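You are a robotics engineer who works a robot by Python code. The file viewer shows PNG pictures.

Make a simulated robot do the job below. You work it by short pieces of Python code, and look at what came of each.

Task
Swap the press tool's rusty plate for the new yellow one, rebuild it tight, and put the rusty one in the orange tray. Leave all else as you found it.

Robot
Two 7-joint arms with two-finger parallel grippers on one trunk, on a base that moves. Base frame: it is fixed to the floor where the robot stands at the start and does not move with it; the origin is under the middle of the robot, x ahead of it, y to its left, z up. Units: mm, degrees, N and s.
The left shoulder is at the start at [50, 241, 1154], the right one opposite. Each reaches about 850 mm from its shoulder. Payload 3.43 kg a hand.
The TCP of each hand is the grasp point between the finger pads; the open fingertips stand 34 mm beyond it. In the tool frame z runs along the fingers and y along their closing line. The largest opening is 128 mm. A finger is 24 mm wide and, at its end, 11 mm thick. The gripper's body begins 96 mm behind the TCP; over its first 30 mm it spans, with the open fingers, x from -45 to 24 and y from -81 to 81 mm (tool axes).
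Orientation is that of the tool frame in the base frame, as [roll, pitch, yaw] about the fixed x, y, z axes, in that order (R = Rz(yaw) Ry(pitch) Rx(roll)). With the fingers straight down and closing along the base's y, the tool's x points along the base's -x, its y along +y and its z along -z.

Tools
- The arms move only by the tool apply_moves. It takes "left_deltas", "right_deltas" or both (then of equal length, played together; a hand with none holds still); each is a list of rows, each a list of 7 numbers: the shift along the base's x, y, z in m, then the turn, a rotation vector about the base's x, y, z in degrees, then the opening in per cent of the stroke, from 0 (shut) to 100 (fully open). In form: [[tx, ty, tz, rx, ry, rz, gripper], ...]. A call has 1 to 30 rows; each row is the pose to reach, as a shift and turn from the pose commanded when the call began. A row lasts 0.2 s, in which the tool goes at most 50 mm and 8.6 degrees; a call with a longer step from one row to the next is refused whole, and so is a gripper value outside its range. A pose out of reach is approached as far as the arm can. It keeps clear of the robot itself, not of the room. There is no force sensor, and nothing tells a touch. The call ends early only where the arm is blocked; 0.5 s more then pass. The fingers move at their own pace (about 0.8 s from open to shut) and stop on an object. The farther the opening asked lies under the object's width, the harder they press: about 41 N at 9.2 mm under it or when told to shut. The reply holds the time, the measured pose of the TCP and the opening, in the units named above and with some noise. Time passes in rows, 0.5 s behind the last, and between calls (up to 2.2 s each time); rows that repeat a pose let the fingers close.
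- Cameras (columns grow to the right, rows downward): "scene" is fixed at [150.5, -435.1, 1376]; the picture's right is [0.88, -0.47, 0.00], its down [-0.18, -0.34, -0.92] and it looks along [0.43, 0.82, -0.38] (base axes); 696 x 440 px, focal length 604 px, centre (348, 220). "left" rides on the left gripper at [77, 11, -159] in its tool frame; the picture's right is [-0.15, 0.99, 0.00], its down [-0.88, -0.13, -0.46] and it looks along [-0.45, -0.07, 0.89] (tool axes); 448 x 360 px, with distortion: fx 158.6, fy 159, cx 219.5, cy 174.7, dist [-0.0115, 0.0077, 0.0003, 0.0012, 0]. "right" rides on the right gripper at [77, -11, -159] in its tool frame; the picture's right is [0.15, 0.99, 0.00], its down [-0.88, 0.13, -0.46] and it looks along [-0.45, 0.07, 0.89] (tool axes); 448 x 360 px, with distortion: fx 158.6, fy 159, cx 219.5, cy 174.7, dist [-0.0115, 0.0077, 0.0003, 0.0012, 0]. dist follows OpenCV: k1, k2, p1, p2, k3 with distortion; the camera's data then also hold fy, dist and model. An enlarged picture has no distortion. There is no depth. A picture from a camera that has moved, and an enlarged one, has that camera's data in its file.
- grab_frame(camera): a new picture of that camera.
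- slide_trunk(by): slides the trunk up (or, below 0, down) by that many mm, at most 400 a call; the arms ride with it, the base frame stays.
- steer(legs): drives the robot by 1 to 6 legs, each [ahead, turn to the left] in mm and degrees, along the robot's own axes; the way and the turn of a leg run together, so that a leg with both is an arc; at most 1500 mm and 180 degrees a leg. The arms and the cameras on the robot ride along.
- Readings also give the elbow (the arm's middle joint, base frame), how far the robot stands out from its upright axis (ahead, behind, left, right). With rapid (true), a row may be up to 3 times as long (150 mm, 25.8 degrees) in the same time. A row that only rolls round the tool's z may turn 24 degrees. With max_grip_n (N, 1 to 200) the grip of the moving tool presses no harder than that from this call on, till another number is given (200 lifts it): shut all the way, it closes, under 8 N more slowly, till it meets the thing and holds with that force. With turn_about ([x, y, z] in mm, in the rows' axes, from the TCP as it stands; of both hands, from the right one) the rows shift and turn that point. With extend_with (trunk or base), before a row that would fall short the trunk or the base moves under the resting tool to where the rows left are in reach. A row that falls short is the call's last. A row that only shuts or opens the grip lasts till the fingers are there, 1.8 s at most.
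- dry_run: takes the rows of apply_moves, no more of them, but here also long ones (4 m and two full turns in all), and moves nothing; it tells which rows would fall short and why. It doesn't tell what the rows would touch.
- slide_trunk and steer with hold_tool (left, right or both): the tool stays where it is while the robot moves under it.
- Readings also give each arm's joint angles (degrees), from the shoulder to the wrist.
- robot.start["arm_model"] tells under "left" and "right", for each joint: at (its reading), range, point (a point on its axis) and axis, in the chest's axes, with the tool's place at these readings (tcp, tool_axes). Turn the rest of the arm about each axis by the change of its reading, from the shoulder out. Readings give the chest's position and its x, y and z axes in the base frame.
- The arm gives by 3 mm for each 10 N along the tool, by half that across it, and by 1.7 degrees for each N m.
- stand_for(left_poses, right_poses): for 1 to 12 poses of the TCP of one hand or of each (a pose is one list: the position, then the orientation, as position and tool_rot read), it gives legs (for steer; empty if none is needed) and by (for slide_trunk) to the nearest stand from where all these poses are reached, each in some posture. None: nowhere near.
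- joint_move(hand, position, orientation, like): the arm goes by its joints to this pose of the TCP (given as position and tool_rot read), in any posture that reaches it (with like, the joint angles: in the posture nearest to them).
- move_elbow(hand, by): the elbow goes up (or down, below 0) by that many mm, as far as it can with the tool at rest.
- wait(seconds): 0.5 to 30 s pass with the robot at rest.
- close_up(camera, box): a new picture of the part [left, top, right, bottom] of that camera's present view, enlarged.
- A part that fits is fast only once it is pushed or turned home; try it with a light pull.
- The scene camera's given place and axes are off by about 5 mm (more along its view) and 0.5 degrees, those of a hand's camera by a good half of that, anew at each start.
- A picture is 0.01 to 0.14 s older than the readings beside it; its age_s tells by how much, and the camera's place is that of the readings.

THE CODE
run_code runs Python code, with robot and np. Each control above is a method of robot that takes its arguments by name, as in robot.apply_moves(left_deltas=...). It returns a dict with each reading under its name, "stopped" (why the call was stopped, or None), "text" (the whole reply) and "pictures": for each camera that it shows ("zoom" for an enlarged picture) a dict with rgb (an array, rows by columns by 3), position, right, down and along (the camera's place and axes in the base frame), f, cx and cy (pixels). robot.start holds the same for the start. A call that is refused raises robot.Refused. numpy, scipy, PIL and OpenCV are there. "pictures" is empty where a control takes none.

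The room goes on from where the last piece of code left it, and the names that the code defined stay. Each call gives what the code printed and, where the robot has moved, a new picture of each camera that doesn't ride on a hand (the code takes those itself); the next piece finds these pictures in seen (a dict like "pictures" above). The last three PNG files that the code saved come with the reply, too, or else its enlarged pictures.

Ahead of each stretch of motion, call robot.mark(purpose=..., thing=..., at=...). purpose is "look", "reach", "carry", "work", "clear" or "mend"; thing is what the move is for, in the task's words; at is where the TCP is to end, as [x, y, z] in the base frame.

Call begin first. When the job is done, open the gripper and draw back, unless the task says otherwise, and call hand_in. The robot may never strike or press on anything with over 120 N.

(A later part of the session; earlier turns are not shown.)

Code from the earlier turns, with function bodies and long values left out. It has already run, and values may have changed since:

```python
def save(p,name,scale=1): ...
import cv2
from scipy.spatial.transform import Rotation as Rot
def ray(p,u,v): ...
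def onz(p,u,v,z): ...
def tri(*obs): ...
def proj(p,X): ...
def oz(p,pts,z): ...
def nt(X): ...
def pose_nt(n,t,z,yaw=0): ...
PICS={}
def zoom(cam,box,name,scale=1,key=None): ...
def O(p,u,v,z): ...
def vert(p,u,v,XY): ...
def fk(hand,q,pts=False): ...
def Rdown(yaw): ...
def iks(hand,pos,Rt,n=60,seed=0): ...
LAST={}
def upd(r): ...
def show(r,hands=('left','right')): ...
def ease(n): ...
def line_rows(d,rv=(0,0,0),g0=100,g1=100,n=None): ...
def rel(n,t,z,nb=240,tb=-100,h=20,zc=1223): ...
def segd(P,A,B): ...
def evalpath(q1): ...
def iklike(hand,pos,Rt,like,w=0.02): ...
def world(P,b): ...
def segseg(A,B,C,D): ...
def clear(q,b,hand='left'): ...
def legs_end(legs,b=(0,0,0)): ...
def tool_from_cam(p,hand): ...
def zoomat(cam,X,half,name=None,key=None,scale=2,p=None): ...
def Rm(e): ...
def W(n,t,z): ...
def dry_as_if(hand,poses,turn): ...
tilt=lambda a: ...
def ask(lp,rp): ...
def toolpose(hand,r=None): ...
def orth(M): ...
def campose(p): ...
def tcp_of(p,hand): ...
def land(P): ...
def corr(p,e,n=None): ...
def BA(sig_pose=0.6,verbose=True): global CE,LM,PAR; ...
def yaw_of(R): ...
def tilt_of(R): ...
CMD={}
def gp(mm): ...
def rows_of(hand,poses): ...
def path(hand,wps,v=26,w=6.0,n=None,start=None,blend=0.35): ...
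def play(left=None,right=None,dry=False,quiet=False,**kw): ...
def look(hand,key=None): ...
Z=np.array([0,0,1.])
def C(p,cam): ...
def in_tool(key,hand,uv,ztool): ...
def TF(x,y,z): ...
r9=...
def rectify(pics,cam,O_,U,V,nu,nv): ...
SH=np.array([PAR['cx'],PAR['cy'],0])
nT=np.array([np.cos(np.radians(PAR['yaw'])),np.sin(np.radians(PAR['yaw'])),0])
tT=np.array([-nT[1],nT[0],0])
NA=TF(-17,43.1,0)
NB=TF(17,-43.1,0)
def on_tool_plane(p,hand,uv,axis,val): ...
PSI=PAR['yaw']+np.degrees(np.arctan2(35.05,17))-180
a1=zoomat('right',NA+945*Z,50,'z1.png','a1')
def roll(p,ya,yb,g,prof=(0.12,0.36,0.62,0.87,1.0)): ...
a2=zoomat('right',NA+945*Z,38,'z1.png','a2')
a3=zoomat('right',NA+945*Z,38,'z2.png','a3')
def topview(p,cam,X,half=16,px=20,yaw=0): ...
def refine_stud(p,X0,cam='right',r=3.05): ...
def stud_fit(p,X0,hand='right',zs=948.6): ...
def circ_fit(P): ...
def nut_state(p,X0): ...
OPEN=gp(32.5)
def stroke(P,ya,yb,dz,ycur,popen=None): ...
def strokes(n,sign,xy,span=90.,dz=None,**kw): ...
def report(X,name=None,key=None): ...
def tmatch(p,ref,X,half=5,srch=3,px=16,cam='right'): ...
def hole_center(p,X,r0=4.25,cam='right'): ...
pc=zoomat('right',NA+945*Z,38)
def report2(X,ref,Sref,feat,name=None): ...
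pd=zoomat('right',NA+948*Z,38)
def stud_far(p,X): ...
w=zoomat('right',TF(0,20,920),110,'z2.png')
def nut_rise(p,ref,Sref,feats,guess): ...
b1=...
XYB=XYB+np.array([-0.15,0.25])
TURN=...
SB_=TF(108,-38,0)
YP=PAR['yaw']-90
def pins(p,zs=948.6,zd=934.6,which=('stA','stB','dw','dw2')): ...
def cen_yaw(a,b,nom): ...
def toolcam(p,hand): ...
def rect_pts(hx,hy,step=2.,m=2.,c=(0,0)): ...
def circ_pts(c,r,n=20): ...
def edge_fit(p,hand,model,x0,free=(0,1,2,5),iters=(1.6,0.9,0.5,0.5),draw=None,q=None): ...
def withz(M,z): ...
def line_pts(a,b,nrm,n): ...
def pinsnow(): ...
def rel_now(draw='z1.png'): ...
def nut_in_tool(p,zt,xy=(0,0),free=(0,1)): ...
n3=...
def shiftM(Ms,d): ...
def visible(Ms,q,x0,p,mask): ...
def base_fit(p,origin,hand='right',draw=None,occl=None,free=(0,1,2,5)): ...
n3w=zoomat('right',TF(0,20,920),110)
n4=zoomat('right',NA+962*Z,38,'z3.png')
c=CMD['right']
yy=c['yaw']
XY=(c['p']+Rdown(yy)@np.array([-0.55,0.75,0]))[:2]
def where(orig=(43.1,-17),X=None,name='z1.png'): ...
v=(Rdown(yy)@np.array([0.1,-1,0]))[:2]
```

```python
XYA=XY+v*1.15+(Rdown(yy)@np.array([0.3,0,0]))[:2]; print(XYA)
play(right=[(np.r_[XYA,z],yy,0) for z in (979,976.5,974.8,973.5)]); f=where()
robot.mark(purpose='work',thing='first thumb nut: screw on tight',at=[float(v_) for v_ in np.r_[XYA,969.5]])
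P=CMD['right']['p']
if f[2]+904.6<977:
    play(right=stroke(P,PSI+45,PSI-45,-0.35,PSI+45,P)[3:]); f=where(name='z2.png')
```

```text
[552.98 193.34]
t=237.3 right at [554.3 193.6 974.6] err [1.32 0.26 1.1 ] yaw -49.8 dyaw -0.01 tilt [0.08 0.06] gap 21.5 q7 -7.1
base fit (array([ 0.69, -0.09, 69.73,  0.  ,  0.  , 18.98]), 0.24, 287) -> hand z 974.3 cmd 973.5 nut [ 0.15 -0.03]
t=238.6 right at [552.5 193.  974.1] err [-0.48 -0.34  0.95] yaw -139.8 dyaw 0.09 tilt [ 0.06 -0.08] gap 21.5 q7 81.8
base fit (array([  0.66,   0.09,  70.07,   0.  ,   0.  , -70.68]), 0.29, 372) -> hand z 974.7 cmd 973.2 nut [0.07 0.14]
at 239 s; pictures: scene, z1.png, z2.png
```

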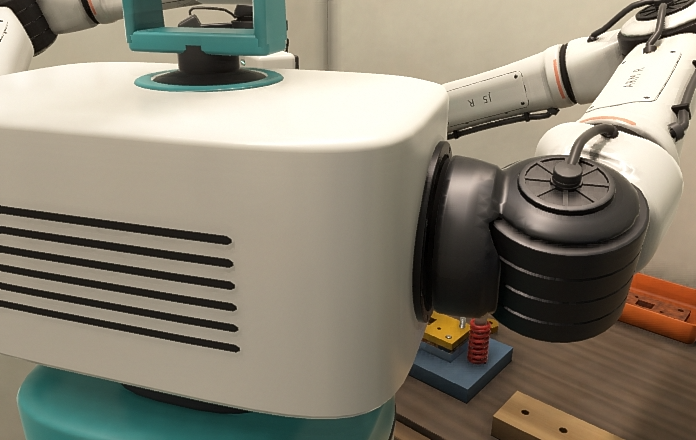

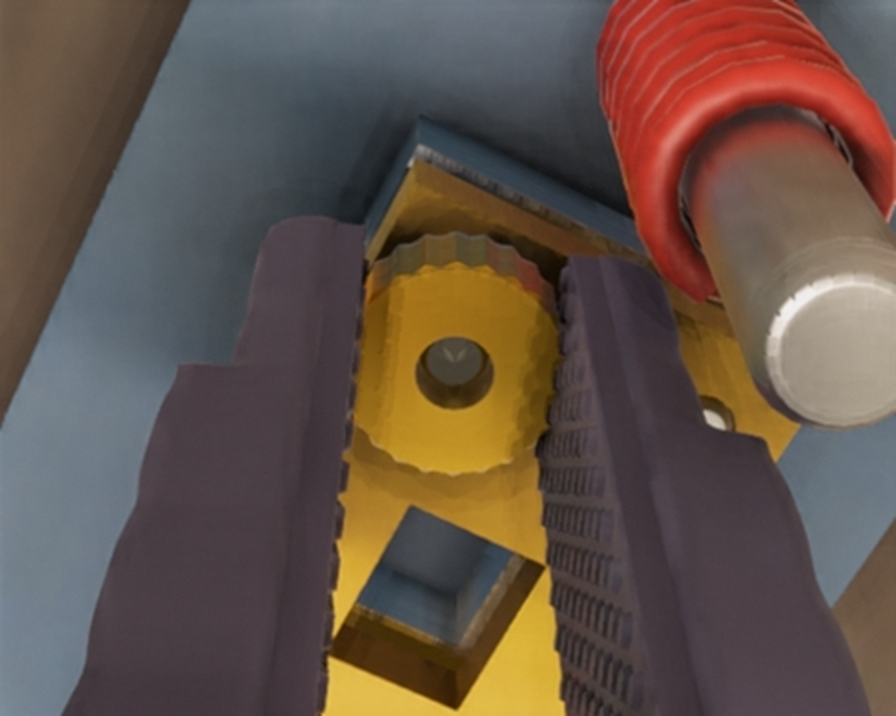

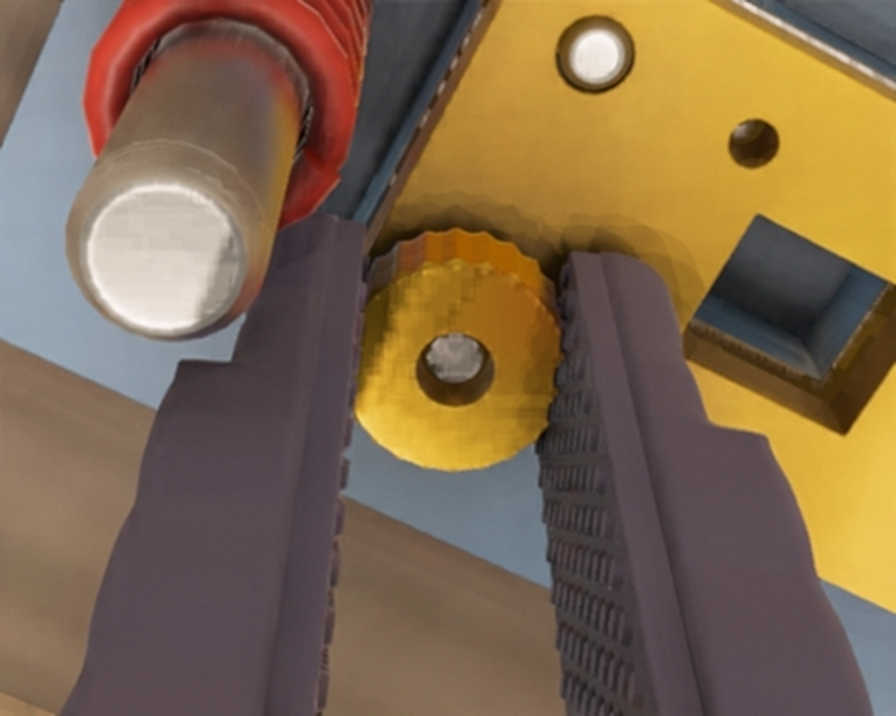

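```python
def cw(xy,zs,press=0.0,span=90.,**kw):
    rows=[]; p=CMD['right']['p'].copy(); yc=CMD['right']['yaw']
    for z in zs:
        P=np.r_[xy,z]; rows+=stroke(P,PSI+span/2,PSI-span/2,-1.25*span/360-press,yc,p); p=rows[-1][0]; yc=rows[-1][1]
    return play(right=rows,quiet=True,**kw)
def depth_of_stud(p,guess):
    h=nut_in_tool(p,22.3)[0]; a=np.radians(np.linspace(110,250,30) if guess>2.2 else np.linspace(0,360,40))
    M=([(3.0*np.cos(t),3.0*np.sin(t),0) for t in a],[(np.cos(t),np.sin(t)) for t in a])
    s=edge_fit(p,'right',[M],[h[0],h[1],22.3+guess,0,0,0],free=(2,),iters=(0.7,0.5,0.3))
    return s[0][2]-22.3,h[:2],s[1]
print([np.round(depth_of_stud(p,g)[0],2) for p,g in ((a2,-1.2),(b1,-1.2),(a3,-.9),(pc,2),(pd,2.6))])
def rep(X,guess,name='z1.png'):
    p=zoomat('right',np.r_[X[:2],CMD['right']['p'][2]-22],38,name); T,R=toolpose('right'); c=CMD['right']; d=depth_of_stud(p,guess)
    try: s=nut_state(p,X); s={k:s[k] for k in ('dz','phase')}
    except Exception as e: s=None
    print(f"t={LAST['clock']} turned {TURN:.0f} stud depth {d[0]:.2f} (guess {guess:.2f}, fit {d[2]}) nut {d[1]} zc {c['p'][2]:.1f} err {(T+tcp_of(p,'right')[0])/2-c['p']} dyaw {((yaw_of(R)-c['yaw']+180)%360-180):.2f} gap {LAST['right_finger_gap']}",s); return d[0]
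TURN=90; d0=rep(NA,3.5,None)
cw(XYA,[974.0,973.7],press=0.8); TURN+=180; d1=rep(NA,d0-0.3)
```

```text
[np.float64(-3.04), np.float64(-0.65), np.float64(-2.04), np.float64(2.12), np.float64(2.61)]
t=238.6 turned 90 stud depth 3.68 (guess 3.50, fit 0.23) nut [0.09 0.1 ] zc 973.1 err [-0.52  0.53  1.57] dyaw 0.09 gap 21.5 {'dz': 3.5, 'phase': 2.7}
t=245.8 turned 270 stud depth 3.12 (guess 3.38, fit 0.16) nut [-0.11 -0.  ] zc 972.6 err [-0.09  0.53  1.35] dyaw 0.09 gap 21.5 {'dz': 2.93, 'phase': 3.0}
at 246 s; pictures: scene, z1.png
```

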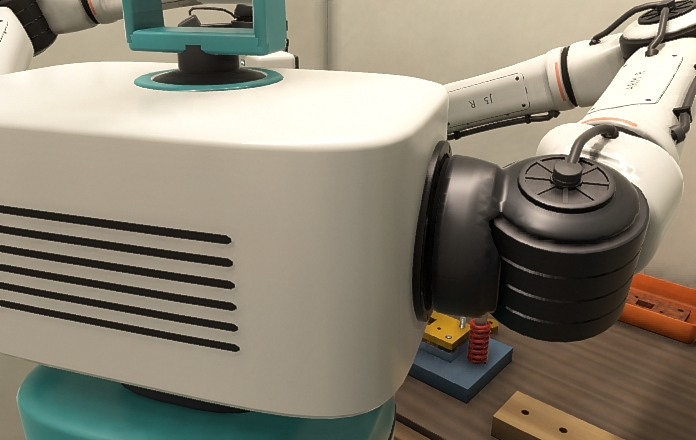

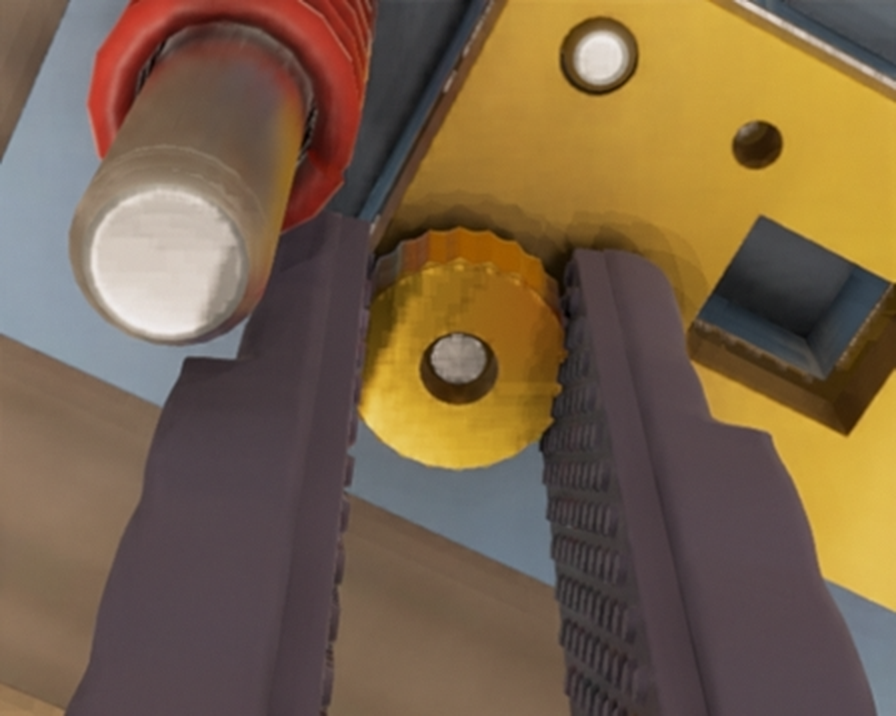

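```python
def rep(X,name='z1.png'):
    p=zoomat('right',np.r_[X[:2],CMD['right']['p'][2]-22],38,name); T,R=toolpose('right'); c=CMD['right']; s=nut_state(p,X)
    print(f"t={LAST['clock']} turned {TURN:.0f} zc {c['p'][2]:.1f} err {(T+tcp_of(p,'right')[0])/2-c['p']} dyaw {((yaw_of(R)-c['yaw']+180)%360-180):.2f} gap {LAST['right_finger_gap']}",s); return s
zc=973.6; last=2.93
for i in range(6):
    r=cw(XYA,[zc,zc-0.31]); zc-=0.62; TURN+=180; s=rep(NA)
    if r['stopped'] or s['dz']>last-0.3 or s['dz']<-0.55: break
    last=s['dz']
```

```text
t=253.3 turned 450 zc 973.0 err [-0.2   0.4   1.36] dyaw 0.19 gap 21.5 {'dz': 2.35, 'side': 0.07, 'r': 4.34, 'phase': 3.1, 'off': [-0.07, 0.03, 26.07], 'S': [552.76, 194.24]}
t=261.0 turned 630 zc 972.4 err [-0.09  0.82  1.11] dyaw -0.01 gap 21.5 {'dz': 1.74, 'side': 0.03, 'r': 4.29, 'phase': 2.6, 'off': [-0.2, -0.02, 24.64], 'S': [551.92, 193.66]}
t=268.0 turned 810 zc 971.7 err [-0.22  0.88  1.88] dyaw -0.01 gap 21.5 {'dz': 1.12, 'side': 0.07, 'r': 4.32, 'phase': 2.4, 'off': [-0.68, 0.03, 25.13], 'S': [551.49, 194.0]}
t=275.5 turned 990 zc 971.1 err [-0.11  1.08  1.85] dyaw -0.01 gap 21.5 {'dz': 0.37, 'side': 0.06, 'r': 4.29, 'phase': 2.4, 'off': [-0.14, 0.01, 24.03], 'S': [552.36, 194.85]}
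t=282.7 turned 1170 zc 970.5 err [-0.25  0.03  1.7 ] dyaw 0.19 gap 21.5 {'dz': -0.29, 'side': 0.09, 'r': 4.27, 'phase': 2.4, 'off': [-0.18, 0.01, 23.5], 'S': [552.63, 193.08]}
t=290.1 turned 1350 zc 969.9 err [ 0.76  0.24 -0.13] dyaw 0.19 gap 21.5 {'dz': -0.96, 'side': 0.06, 'r': 4.28, 'phase': 2.6, 'off': [0.09, -0.06, 21.3], 'S': [553.84, 193.63]}
at 290 s; pictures: scene, z1.png
```

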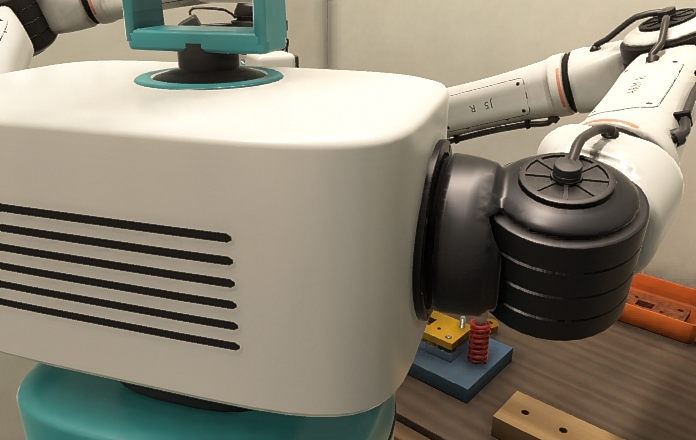

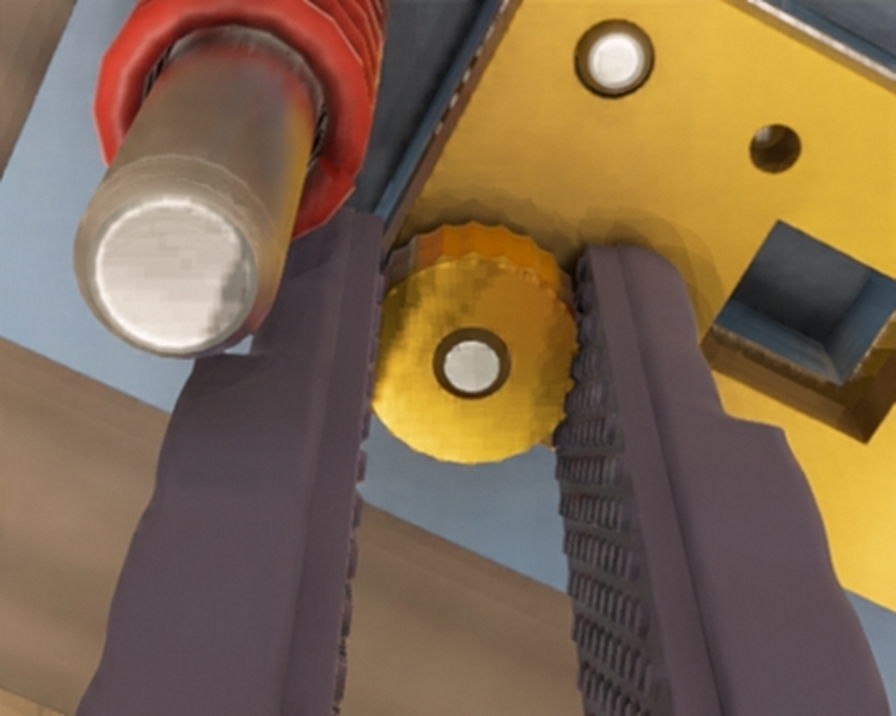

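```python
r=cw(XYA,[970.0],span=82.5); TURN+=82.5; s=rep(NA)
def tighten(xy,z,ang,a0=45.):
    P=np.r_[xy,z]; c=CMD['right']; rows=stroke(P,PSI+a0,PSI+a0-8,0,c['yaw'],c['p'])[:-1]
    n=int(np.ceil(ang/7.5)); rows+=[(P,PSI+a0-ang*(i+1)/n,0) for i in range(n)]
    return play(right=rows)
r=tighten(XYA,969.8,37.5,a0=-3.75); TURN+=37.5; s=rep(NA,'z2.png')
```

```text
t=294.2 turned 1432 zc 969.7 err [0.12 0.69 0.17] dyaw 0.34 gap 21.5 {'dz': -1.21, 'side': 0.09, 'r': 4.26, 'phase': 7.2, 'off': [0.15, -0.08, 21.37], 'S': [552.64, 194.74]}
t=297.9 right at [553.3 193.3 969.8] err [ 0.32 -0.04  0.  ] yaw -136.0 dyaw 0.74 tilt [-0.21  0.35] gap 22.6 q7 77.7
t=297.9 turned 1470 zc 969.8 err [0.37 0.35 0.31] dyaw 0.74 gap 22.6 {'dz': -1.24, 'side': 0.07, 'r': 4.27, 'phase': 2.9, 'off': [0.5, -0.0, 21.81], 'S': [553.65, 194.35]}
at 298 s; pictures: scene, z1.png, z2.png
```

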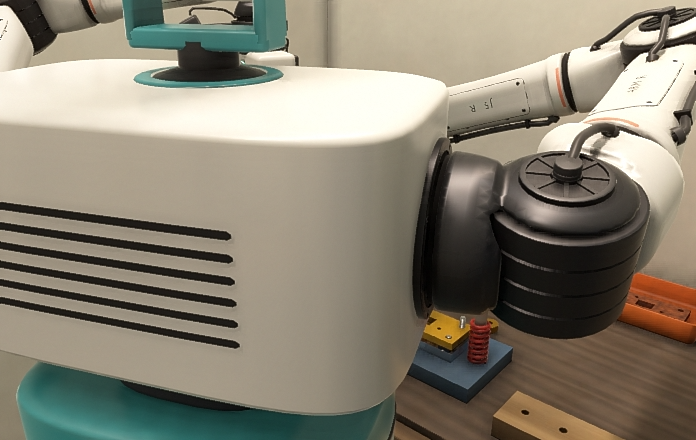

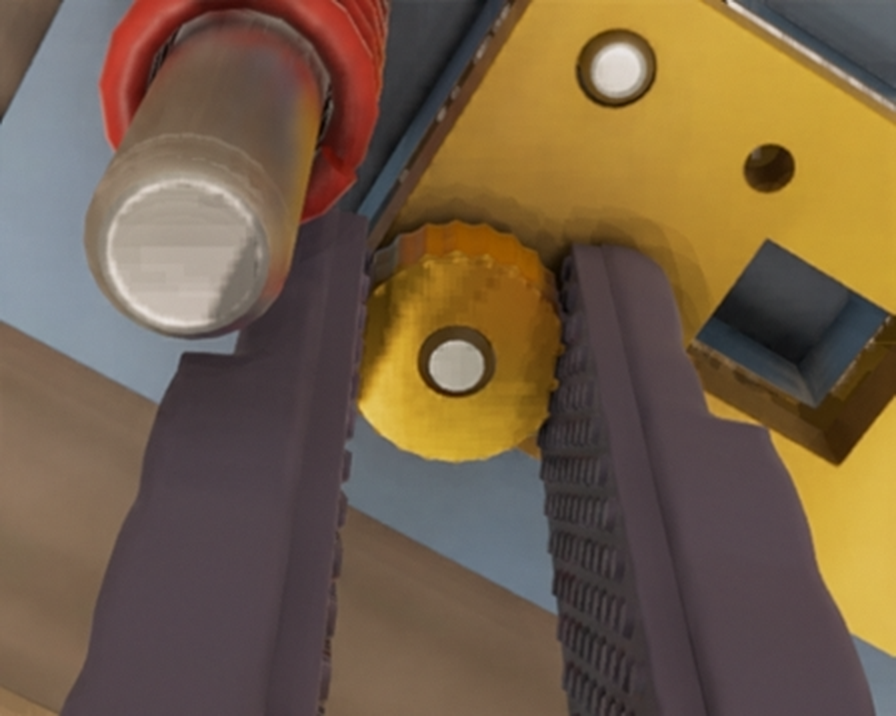

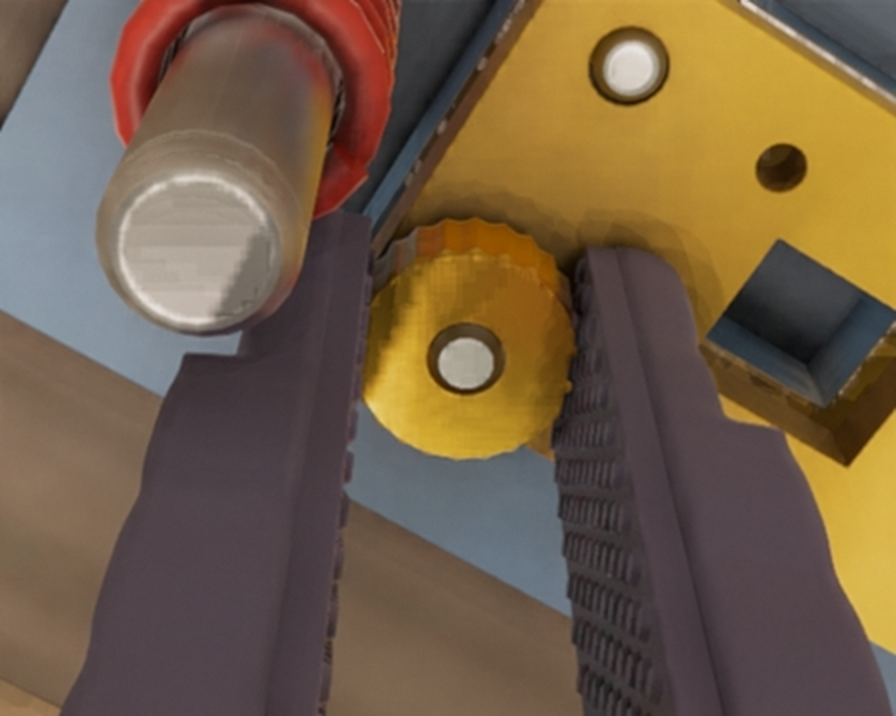

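```python
r=tighten(XYA,969.8,30,a0=-11.25); TURN+=30; s=rep(NA,'z2.png')
sp3=zoom('scene',[420,300,516,372],None,2,'sp3')
def tool_shift(sp2):
    for nm,(u,v) in dict(bKR=(1247,581),die=(490,660)).items():
        a=PICS['sp']['rgb'][int(v/2)-20:int(v/2)+20,int(u/2)-20:int(u/2)+20]; b=sp2['rgb'][int(v/2)-40:int(v/2)+40,int(u/2)-40:int(u/2)+40]
        m=cv2.matchTemplate(b,a,cv2.TM_CCOEFF_NORMED); print(nm,np.array(cv2.minMaxLoc(m)[3])-20,m.max())
tool_shift(sp3)
```

```text
t=301.0 right at [553.1 193.1 969.5] err [ 0.12 -0.24 -0.3 ] yaw -136.0 dyaw 1.24 tilt [-0.07  0.07] gap 22.1 q7 77.4
t=301.0 turned 1500 zc 969.8 err [-0.74  0.03  0.36] dyaw 1.24 gap 22.1 {'dz': -1.28, 'side': 0.07, 'r': 4.3, 'phase': 12.4, 'off': [0.38, 0.02, 22.22], 'S': [551.64, 193.84]}
bKR [1 0] 0.9870461
die [0 0] 0.987877
at 301 s; pictures: scene, z2.png
```

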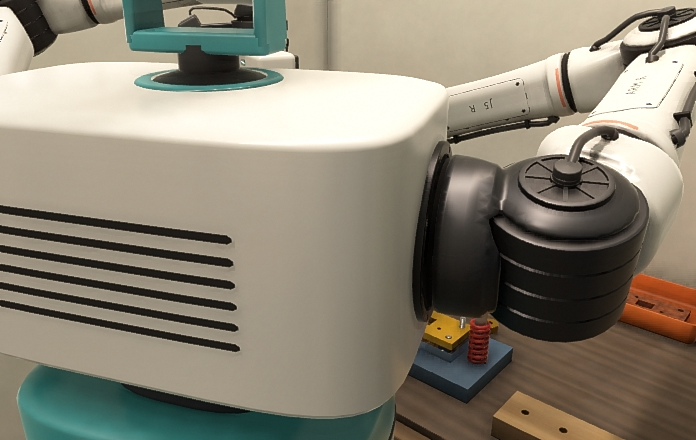

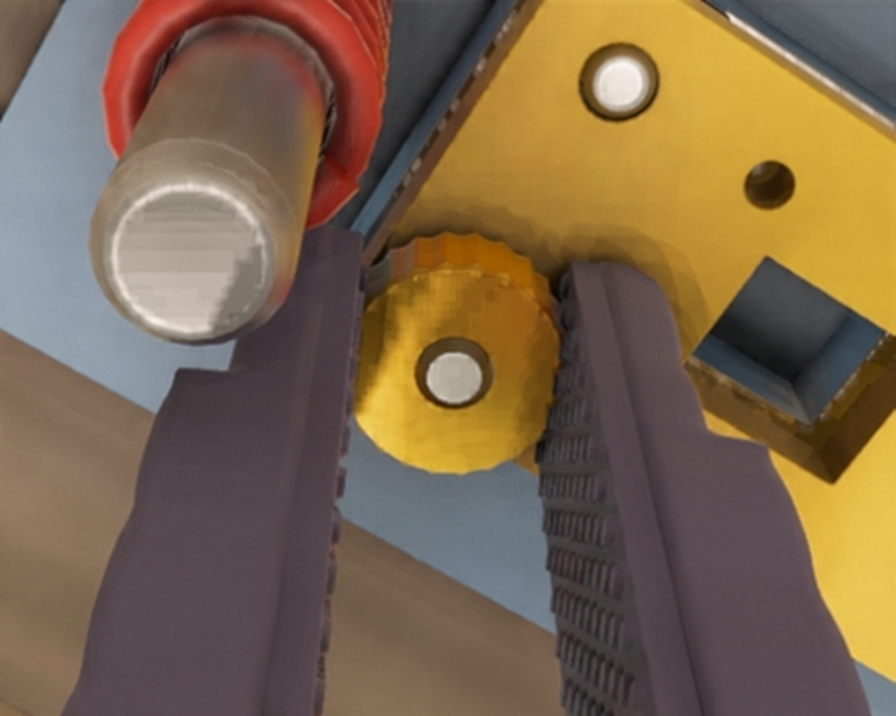

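```python
c=CMD['right']; pr=[(c['p'],c['yaw'],OPEN)]
pr+=path('right',[(c['p']+40*Z,PSI-25,None),(TF(75,-15,1005),PSI+20,gp(35)),(SB_+968*Z,PSI+40,gp(36)),(SB_+936*Z,PSI+45,None)],v=17,w=5.6,blend=0.45,start=pr[-1])
for p in pr: print(np.round([(p[0]-SH)@nT,(p[0]-SH)@tT,p[0][2],p[1]-PSI],1),end=' ')
robot.mark(purpose='reach',thing='second thumb nut',at=[float(v_) for v_ in SB_+917.5*Z])
play(right=pr); look('right'); n1=zoomat('right',SB_+895*Z,40,'z1.png')
print(nut_in_tool(n1,41.3),nut_in_tool(n1,41.3,free=(0,1,2)))
```

```text
[-17.3  42.7 969.8 -41.2] [-17.3  42.7 976.5 -38.5] [-17.3  42.7 984.1 -35.4] [-17.2  42.6 993.3 -31.7] [ -15.3   41.5 1002.3  -27.1] [  -9.    37.5 1008.2  -21.5] [   3.4   29.8 1008.7  -14.9] [  18.4   20.4 1007.9   -7.6] [  34.4   10.4 1007.1    0.2] [  50.9    0.1 1006.3    8.2] [  66.6   -9.8 1004.1   16.1] [ 80.2 -18.8 997.2  23.4] [ 91.3 -26.4 986.7  29.9] [100.6 -32.8 976.3  35.5] [106.5 -37.  964.9  39.9] [108.  -38.  953.7  42.2] [108.  -38.  944.3  43.7] [108. -38. 936.  45.] t=305.5 right at [700.  162.7 935.2] err [ 1.09 -0.43 -0.8 ] yaw -49.8 dyaw 0.19 tilt [-0.28  0.02] gap 35.8 q7 -32.1
right pic pose err [-0.55 -0.53  0.58] dyaw 0.16 tilt [-0.13  0.03]
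(array([-0.6 , -0.94, 41.3 ,  0.  ,  0.  ,  0.  ]), 0.21, 40) (array([-0.92, -0.9 , 42.12,  0.  ,  0.  ,  0.  ]), 0.18, 40)
at 305 s; pictures: scene, z1.png
```

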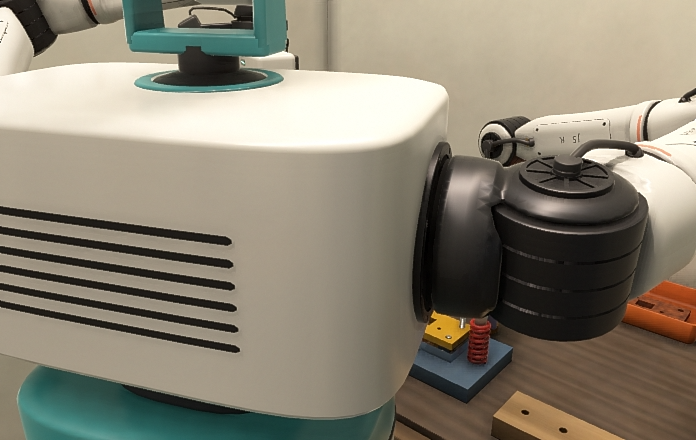

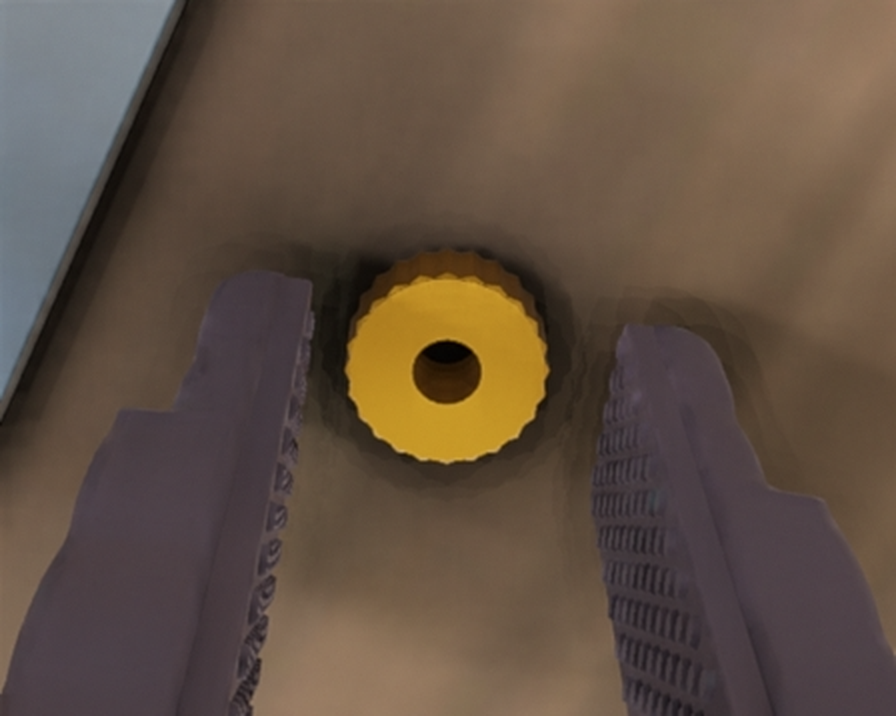

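```python
c=CMD['right']; N0=c['p']+Rdown(c['yaw'])@np.array([-0.4,-0.6,18.4])
pr=path('right',[(N0,None,gp(33))],v=8); pr+=[(N0,c['yaw'],0)]
play(right=pr); n2=zoomat('right',SB_+895*Z,38); print(nut_in_tool(n2,22.3),nut_in_tool(n2,22.3,free=(0,1,2)))
XYB=XYB+np.array([-0.1,-0.2])
if 20<LAST['right_finger_gap']<23:
    pr=path('right',[(N0+50*Z,None,None),(TF(72,-38,1008),None,None),(np.r_[XYB,1008],None,None),(np.r_[XYB,989],None,None)],v=20,blend=0.45)
    pr+=[(np.r_[XYB,987.5],c['yaw'],0),(np.r_[XYB,986.5],c['yaw'],0)]
    robot.mark(purpose='carry',thing='second thumb nut, onto its stud',at=[float(v_) for v_ in np.r_[XYB,975]])
    play(right=pr); f=where((-43.1,17)); pw=zoomat('right',TF(0,-20,920),110); base_fit(pw,(-43.1,17),draw='z2.png')
    zoom('scene',[420,300,516,372],'z3.png',2)
```

```text
t=307.1 right at [699.1 163.1 918.8] err [0.39 0.66 1.2 ] yaw -49.8 dyaw 0.19 tilt [ 0.06 -0.08] gap 21.7 q7 -31.5
(array([-0.3 , -0.04, 22.3 ,  0.  ,  0.  ,  0.  ]), 0.2, 40) (array([-0.2 , -0.06, 21.99,  0.  ,  0.  ,  0.  ]), 0.19, 40)
t=309.4 right at [615.5 125.4 988.2] err [-0.18 -0.15  1.7 ] yaw -49.8 dyaw 0.09 tilt [-0.28  0.02] gap 21.7 q7 -15.6
base fit (array([-0.01,  0.98, 83.69,  0.  ,  0.  , 19.34]), 0.29, 295) -> hand z 988.3 cmd 986.5 nut [-0.3  -0.09]
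at 309 s; pictures: scene, z1.png, z2.png, z3.png
```

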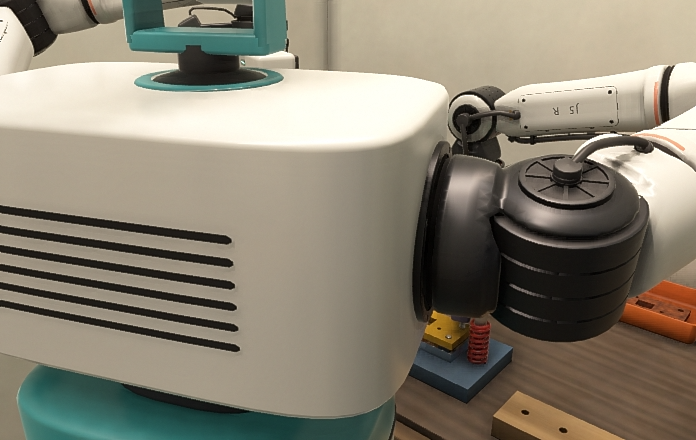

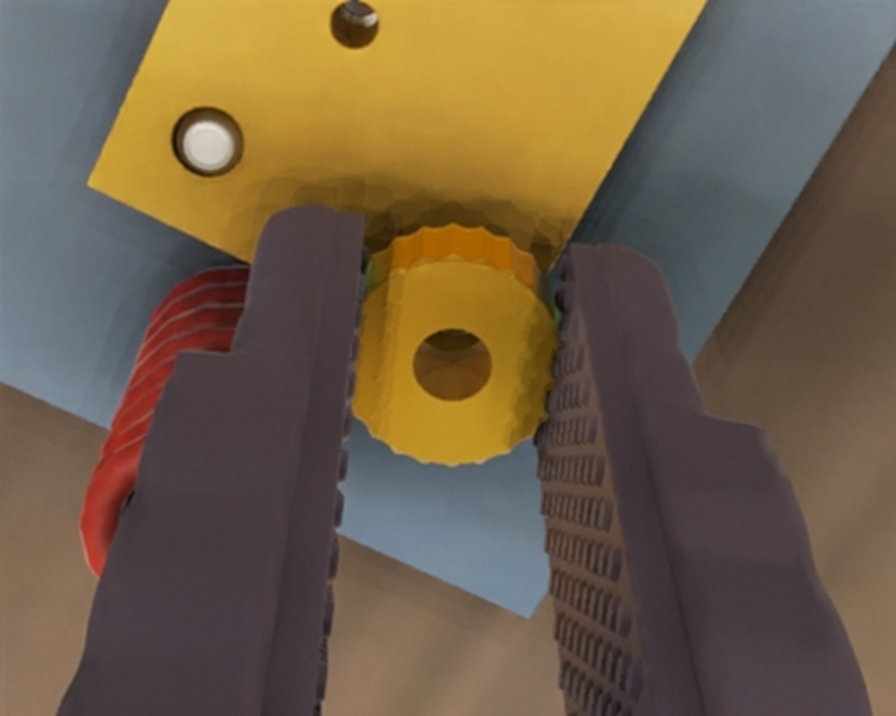

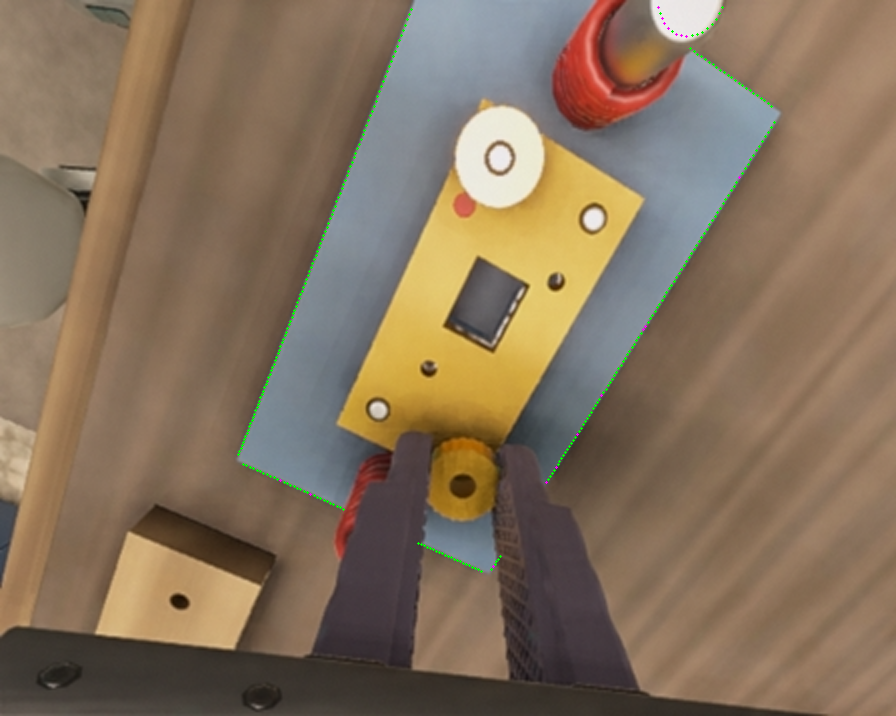

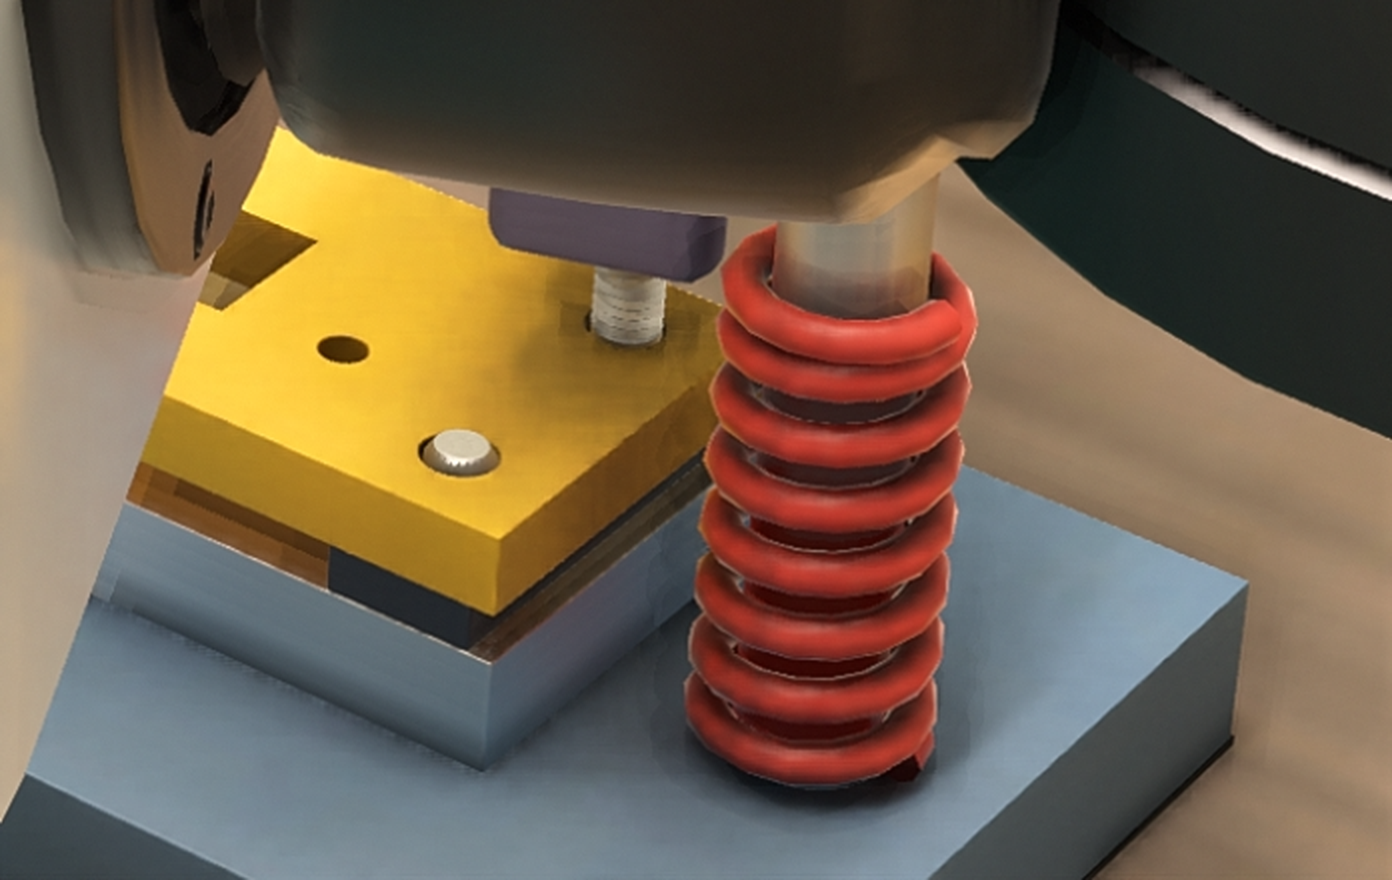

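```python
c=CMD['right']; yy=c['yaw']; XY=(c['p']+Rdown(yy)@np.array([-0.1,0.55,0]))[:2]
play(right=[(np.r_[XY,z],yy,0) for z in (985.2,984,982.5,981)]); f=where((-43.1,17))
```

```text
t=310.8 right at [616.5 127.4 980.1] err [ 0.33  1.57 -0.9 ] yaw -49.8 dyaw 0.09 tilt [-0.28  0.02] gap 21.7 q7 -15.6
base fit (array([-0.24, -0.48, 77.4 ,  0.  ,  0.  , 19.37]), 0.26, 294) -> hand z 982.0 cmd 981.0 nut [-0.26  0.  ]
at 311 s; pictures: scene, z1.png
```

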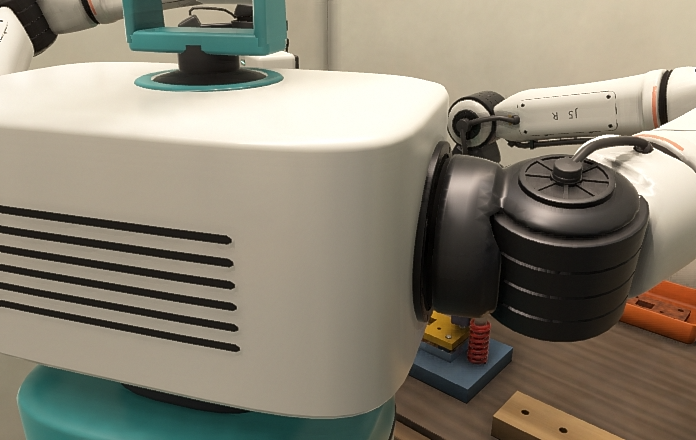

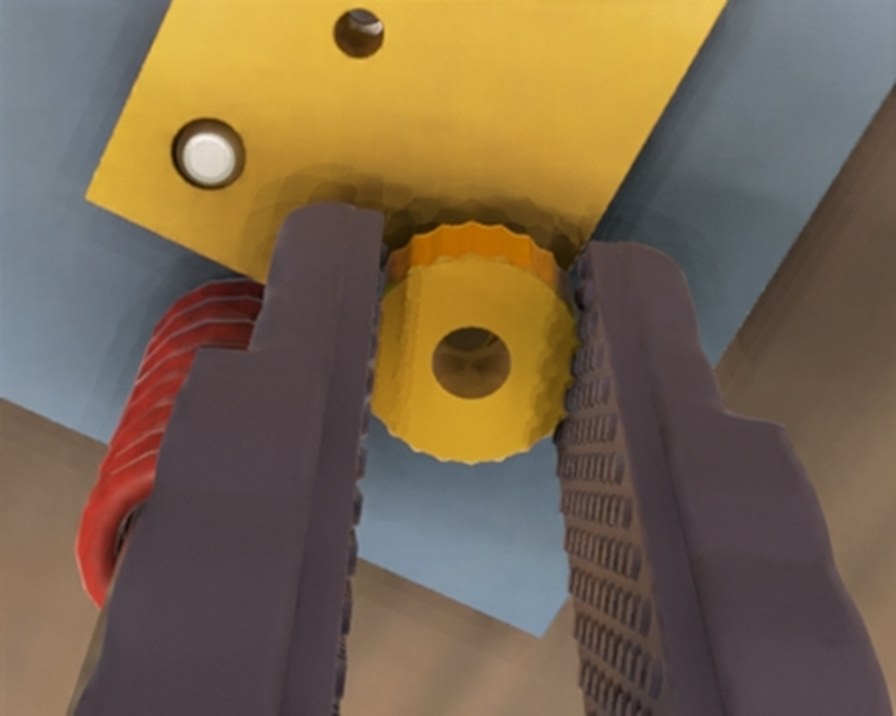

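```python
XYB=XY+(Rdown(yy)@np.array([-0.2,-0.45,0]))[:2]; print(XYB)
play(right=[(np.r_[XYB,z],yy,0) for z in (978.5,976,974.3,973)]); f=where((-43.1,17))
robot.mark(purpose='work',thing='second thumb nut: screw on tight',at=[float(v_) for v_ in np.r_[XYB,969.5]])
P=CMD['right']['p']
if f[2]+904.6<976.5:
    play(right=stroke(P,PSI+45,PSI-45,-0.35,PSI+45,P)[3:]); TURN=90; s=rep(NB)
    cw(XYB,[973.8,973.5],press=0.8); TURN+=180; s=rep(NB,'z2.png')
```

```text
[615.95 125.39]
t=311.8 right at [615.8 125.  976. ] err [-0.15 -0.39  3.  ] yaw -49.8 dyaw 0.09 tilt [-0.21  0.09] gap 21.7 q7 -15.4
base fit (array([-0.23,  0.12, 71.17,  0.  ,  0.  , 19.36]), 0.25, 282) -> hand z 975.8 cmd 973.0 nut [-0.22 -0.04]
t=313.3 right at [616.1 124.9 975.6] err [ 0.15 -0.49  2.95] yaw -139.8 dyaw 0.29 tilt [0.01 0.14] gap 21.7 q7 74.2
t=313.3 turned 90 zc 972.6 err [0.05 0.48 2.51] dyaw 0.29 gap 21.7 {'dz': 3.57, 'side': 0.06, 'r': 4.38, 'phase': 3.4, 'off': [-0.37, -0.04, 26.11], 'S': [615.49, 126.65]}
t=321.2 turned 270 zc 972.4 err [0.21 0.54 1.58] dyaw 0.29 gap 21.7 {'dz': 2.89, 'side': 0.08, 'r': 4.35, 'phase': 3.0, 'off': [-0.47, -0.01, 25.34], 'S': [614.73, 126.07]}
at 321 s; pictures: scene, z1.png, z2.png
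```

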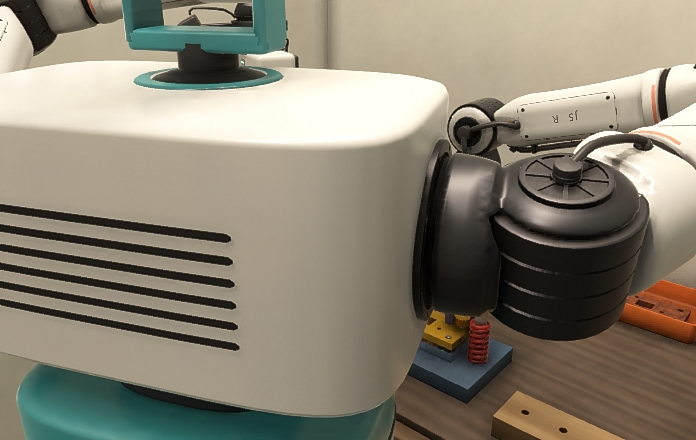

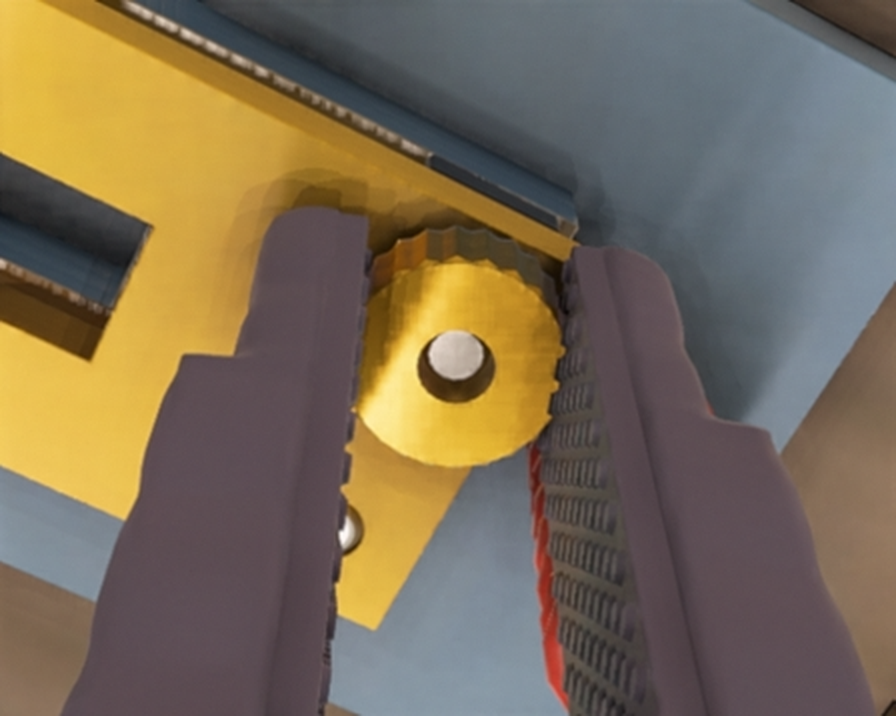

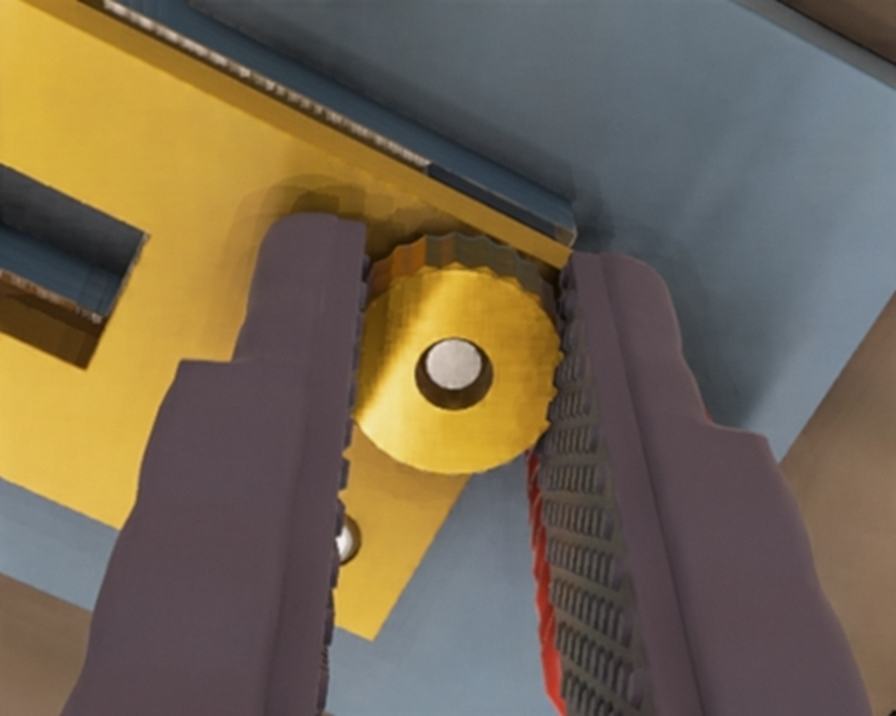

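```python
zc=973.5; last=2.89
for i in range(6):
    r=cw(XYB,[zc,zc-0.31]); zc-=0.62; TURN+=180; s=rep(NB)
    if r['stopped'] or s['dz']>last-0.3 or s['dz']<-0.55: break
    last=s['dz']
```

```text
t=329.1 turned 450 zc 972.9 err [1.24 0.24 0.11] dyaw -0.01 gap 21.7 {'dz': 2.39, 'side': 0.08, 'r': 4.3, 'phase': 3.2, 'off': [-0.43, 0.04, 24.39], 'S': [615.91, 124.7]}
t=336.5 turned 630 zc 972.3 err [ 0.44  0.8  -0.03] dyaw 0.09 gap 21.7 {'dz': 1.86, 'side': 0.06, 'r': 4.3, 'phase': 3.8, 'off': [-0.17, -0.07, 23.16], 'S': [614.33, 125.97]}
t=344.4 turned 810 zc 971.6 err [0.55 0.34 0.58] dyaw 0.09 gap 21.7 {'dz': 1.18, 'side': 0.04, 'r': 4.24, 'phase': 3.3, 'off': [0.59, -0.11, 22.73], 'S': [615.39, 126.07]}
t=351.8 turned 990 zc 971.0 err [ 0.39  0.21 -0.23] dyaw 0.09 gap 21.7 {'dz': 0.52, 'side': 0.04, 'r': 4.27, 'phase': 2.3, 'off': [0.43, -0.06, 22.37], 'S': [615.17, 126.19]}
t=359.3 turned 1170 zc 970.4 err [0.52 0.29 0.22] dyaw 0.09 gap 21.7 {'dz': -0.15, 'side': 0.06, 'r': 4.25, 'phase': 1.7, 'off': [0.3, -0.1, 22.23], 'S': [615.15, 126.21]}
t=367.0 turned 1350 zc 969.8 err [-0.8   0.3  -0.06] dyaw 0.09 gap 21.7 {'dz': -0.87, 'side': 0.06, 'r': 4.28, 'phase': 1.9, 'off': [-0.26, 0.05, 21.83], 'S': [615.66, 125.69]}
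at 367 s; pictures: scene, z1.png
```

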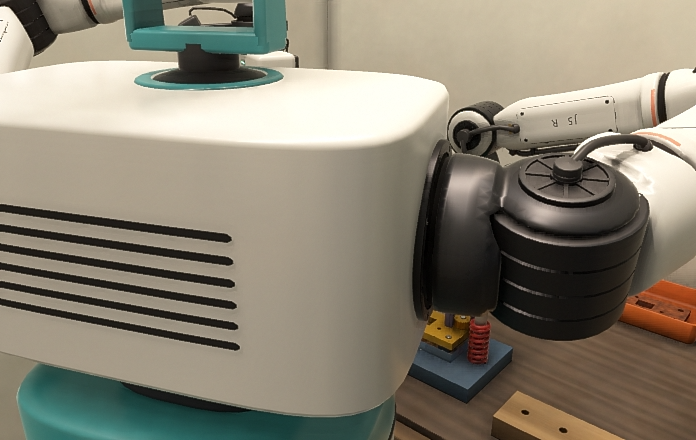

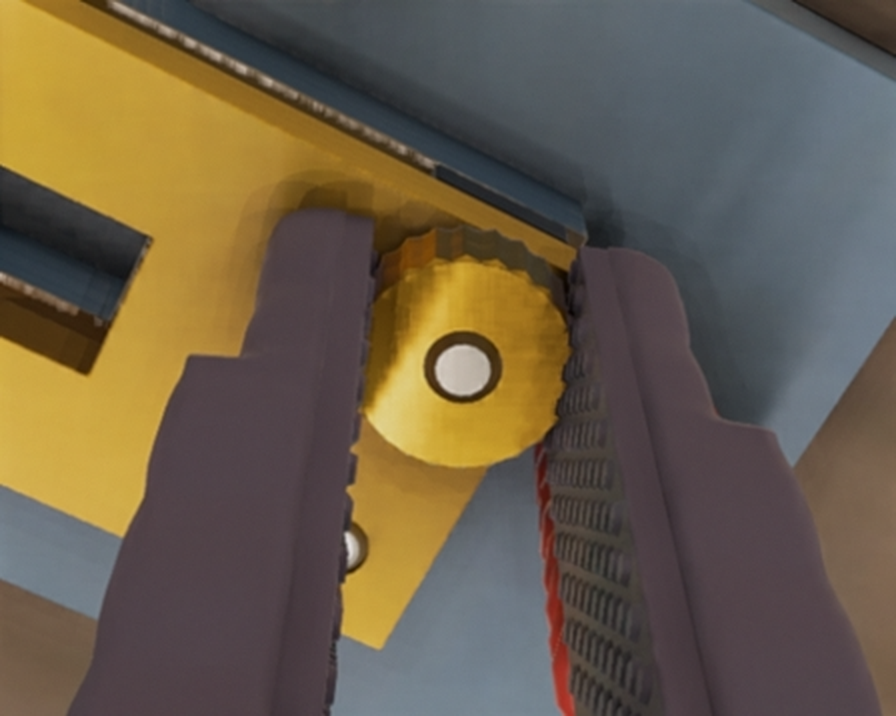

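```python
r=cw(XYB,[970.0],span=90); TURN+=90; s=rep(NB)
r=tighten(XYB,969.8,52.5,a0=11.25); TURN+=52.5; s=rep(NB,'z2.png')
tool_shift(zoom('scene',[420,300,516,372],'z3.png',2))
```

```text
t=370.9 turned 1440 zc 969.7 err [-1.08  0.06  0.51] dyaw 0.39 gap 21.7 {'dz': -1.2, 'side': 0.07, 'r': 4.28, 'phase': 2.2, 'off': [-0.05, 0.04, 22.29], 'S': [615.31, 125.42]}
t=374.9 right at [614.6 125.5 969.2] err [-1.35  0.11 -0.6 ] yaw -136.0 dyaw 1.04 tilt [-0.07  0.49] gap 21.9 q7 69.6
t=374.9 turned 1492 zc 969.8 err [-1.11 -0.07 -0.08] dyaw 1.04 gap 21.9 {'dz': -1.16, 'side': 0.02, 'r': 4.28, 'phase': 14.2, 'off': [-0.13, -0.02, 21.65], 'S': [614.79, 124.99]}
bKR [1 0] 0.9891772
die [0 0] 0.9829391
at 375 s; pictures: scene, z1.png, z2.png, z3.png
```

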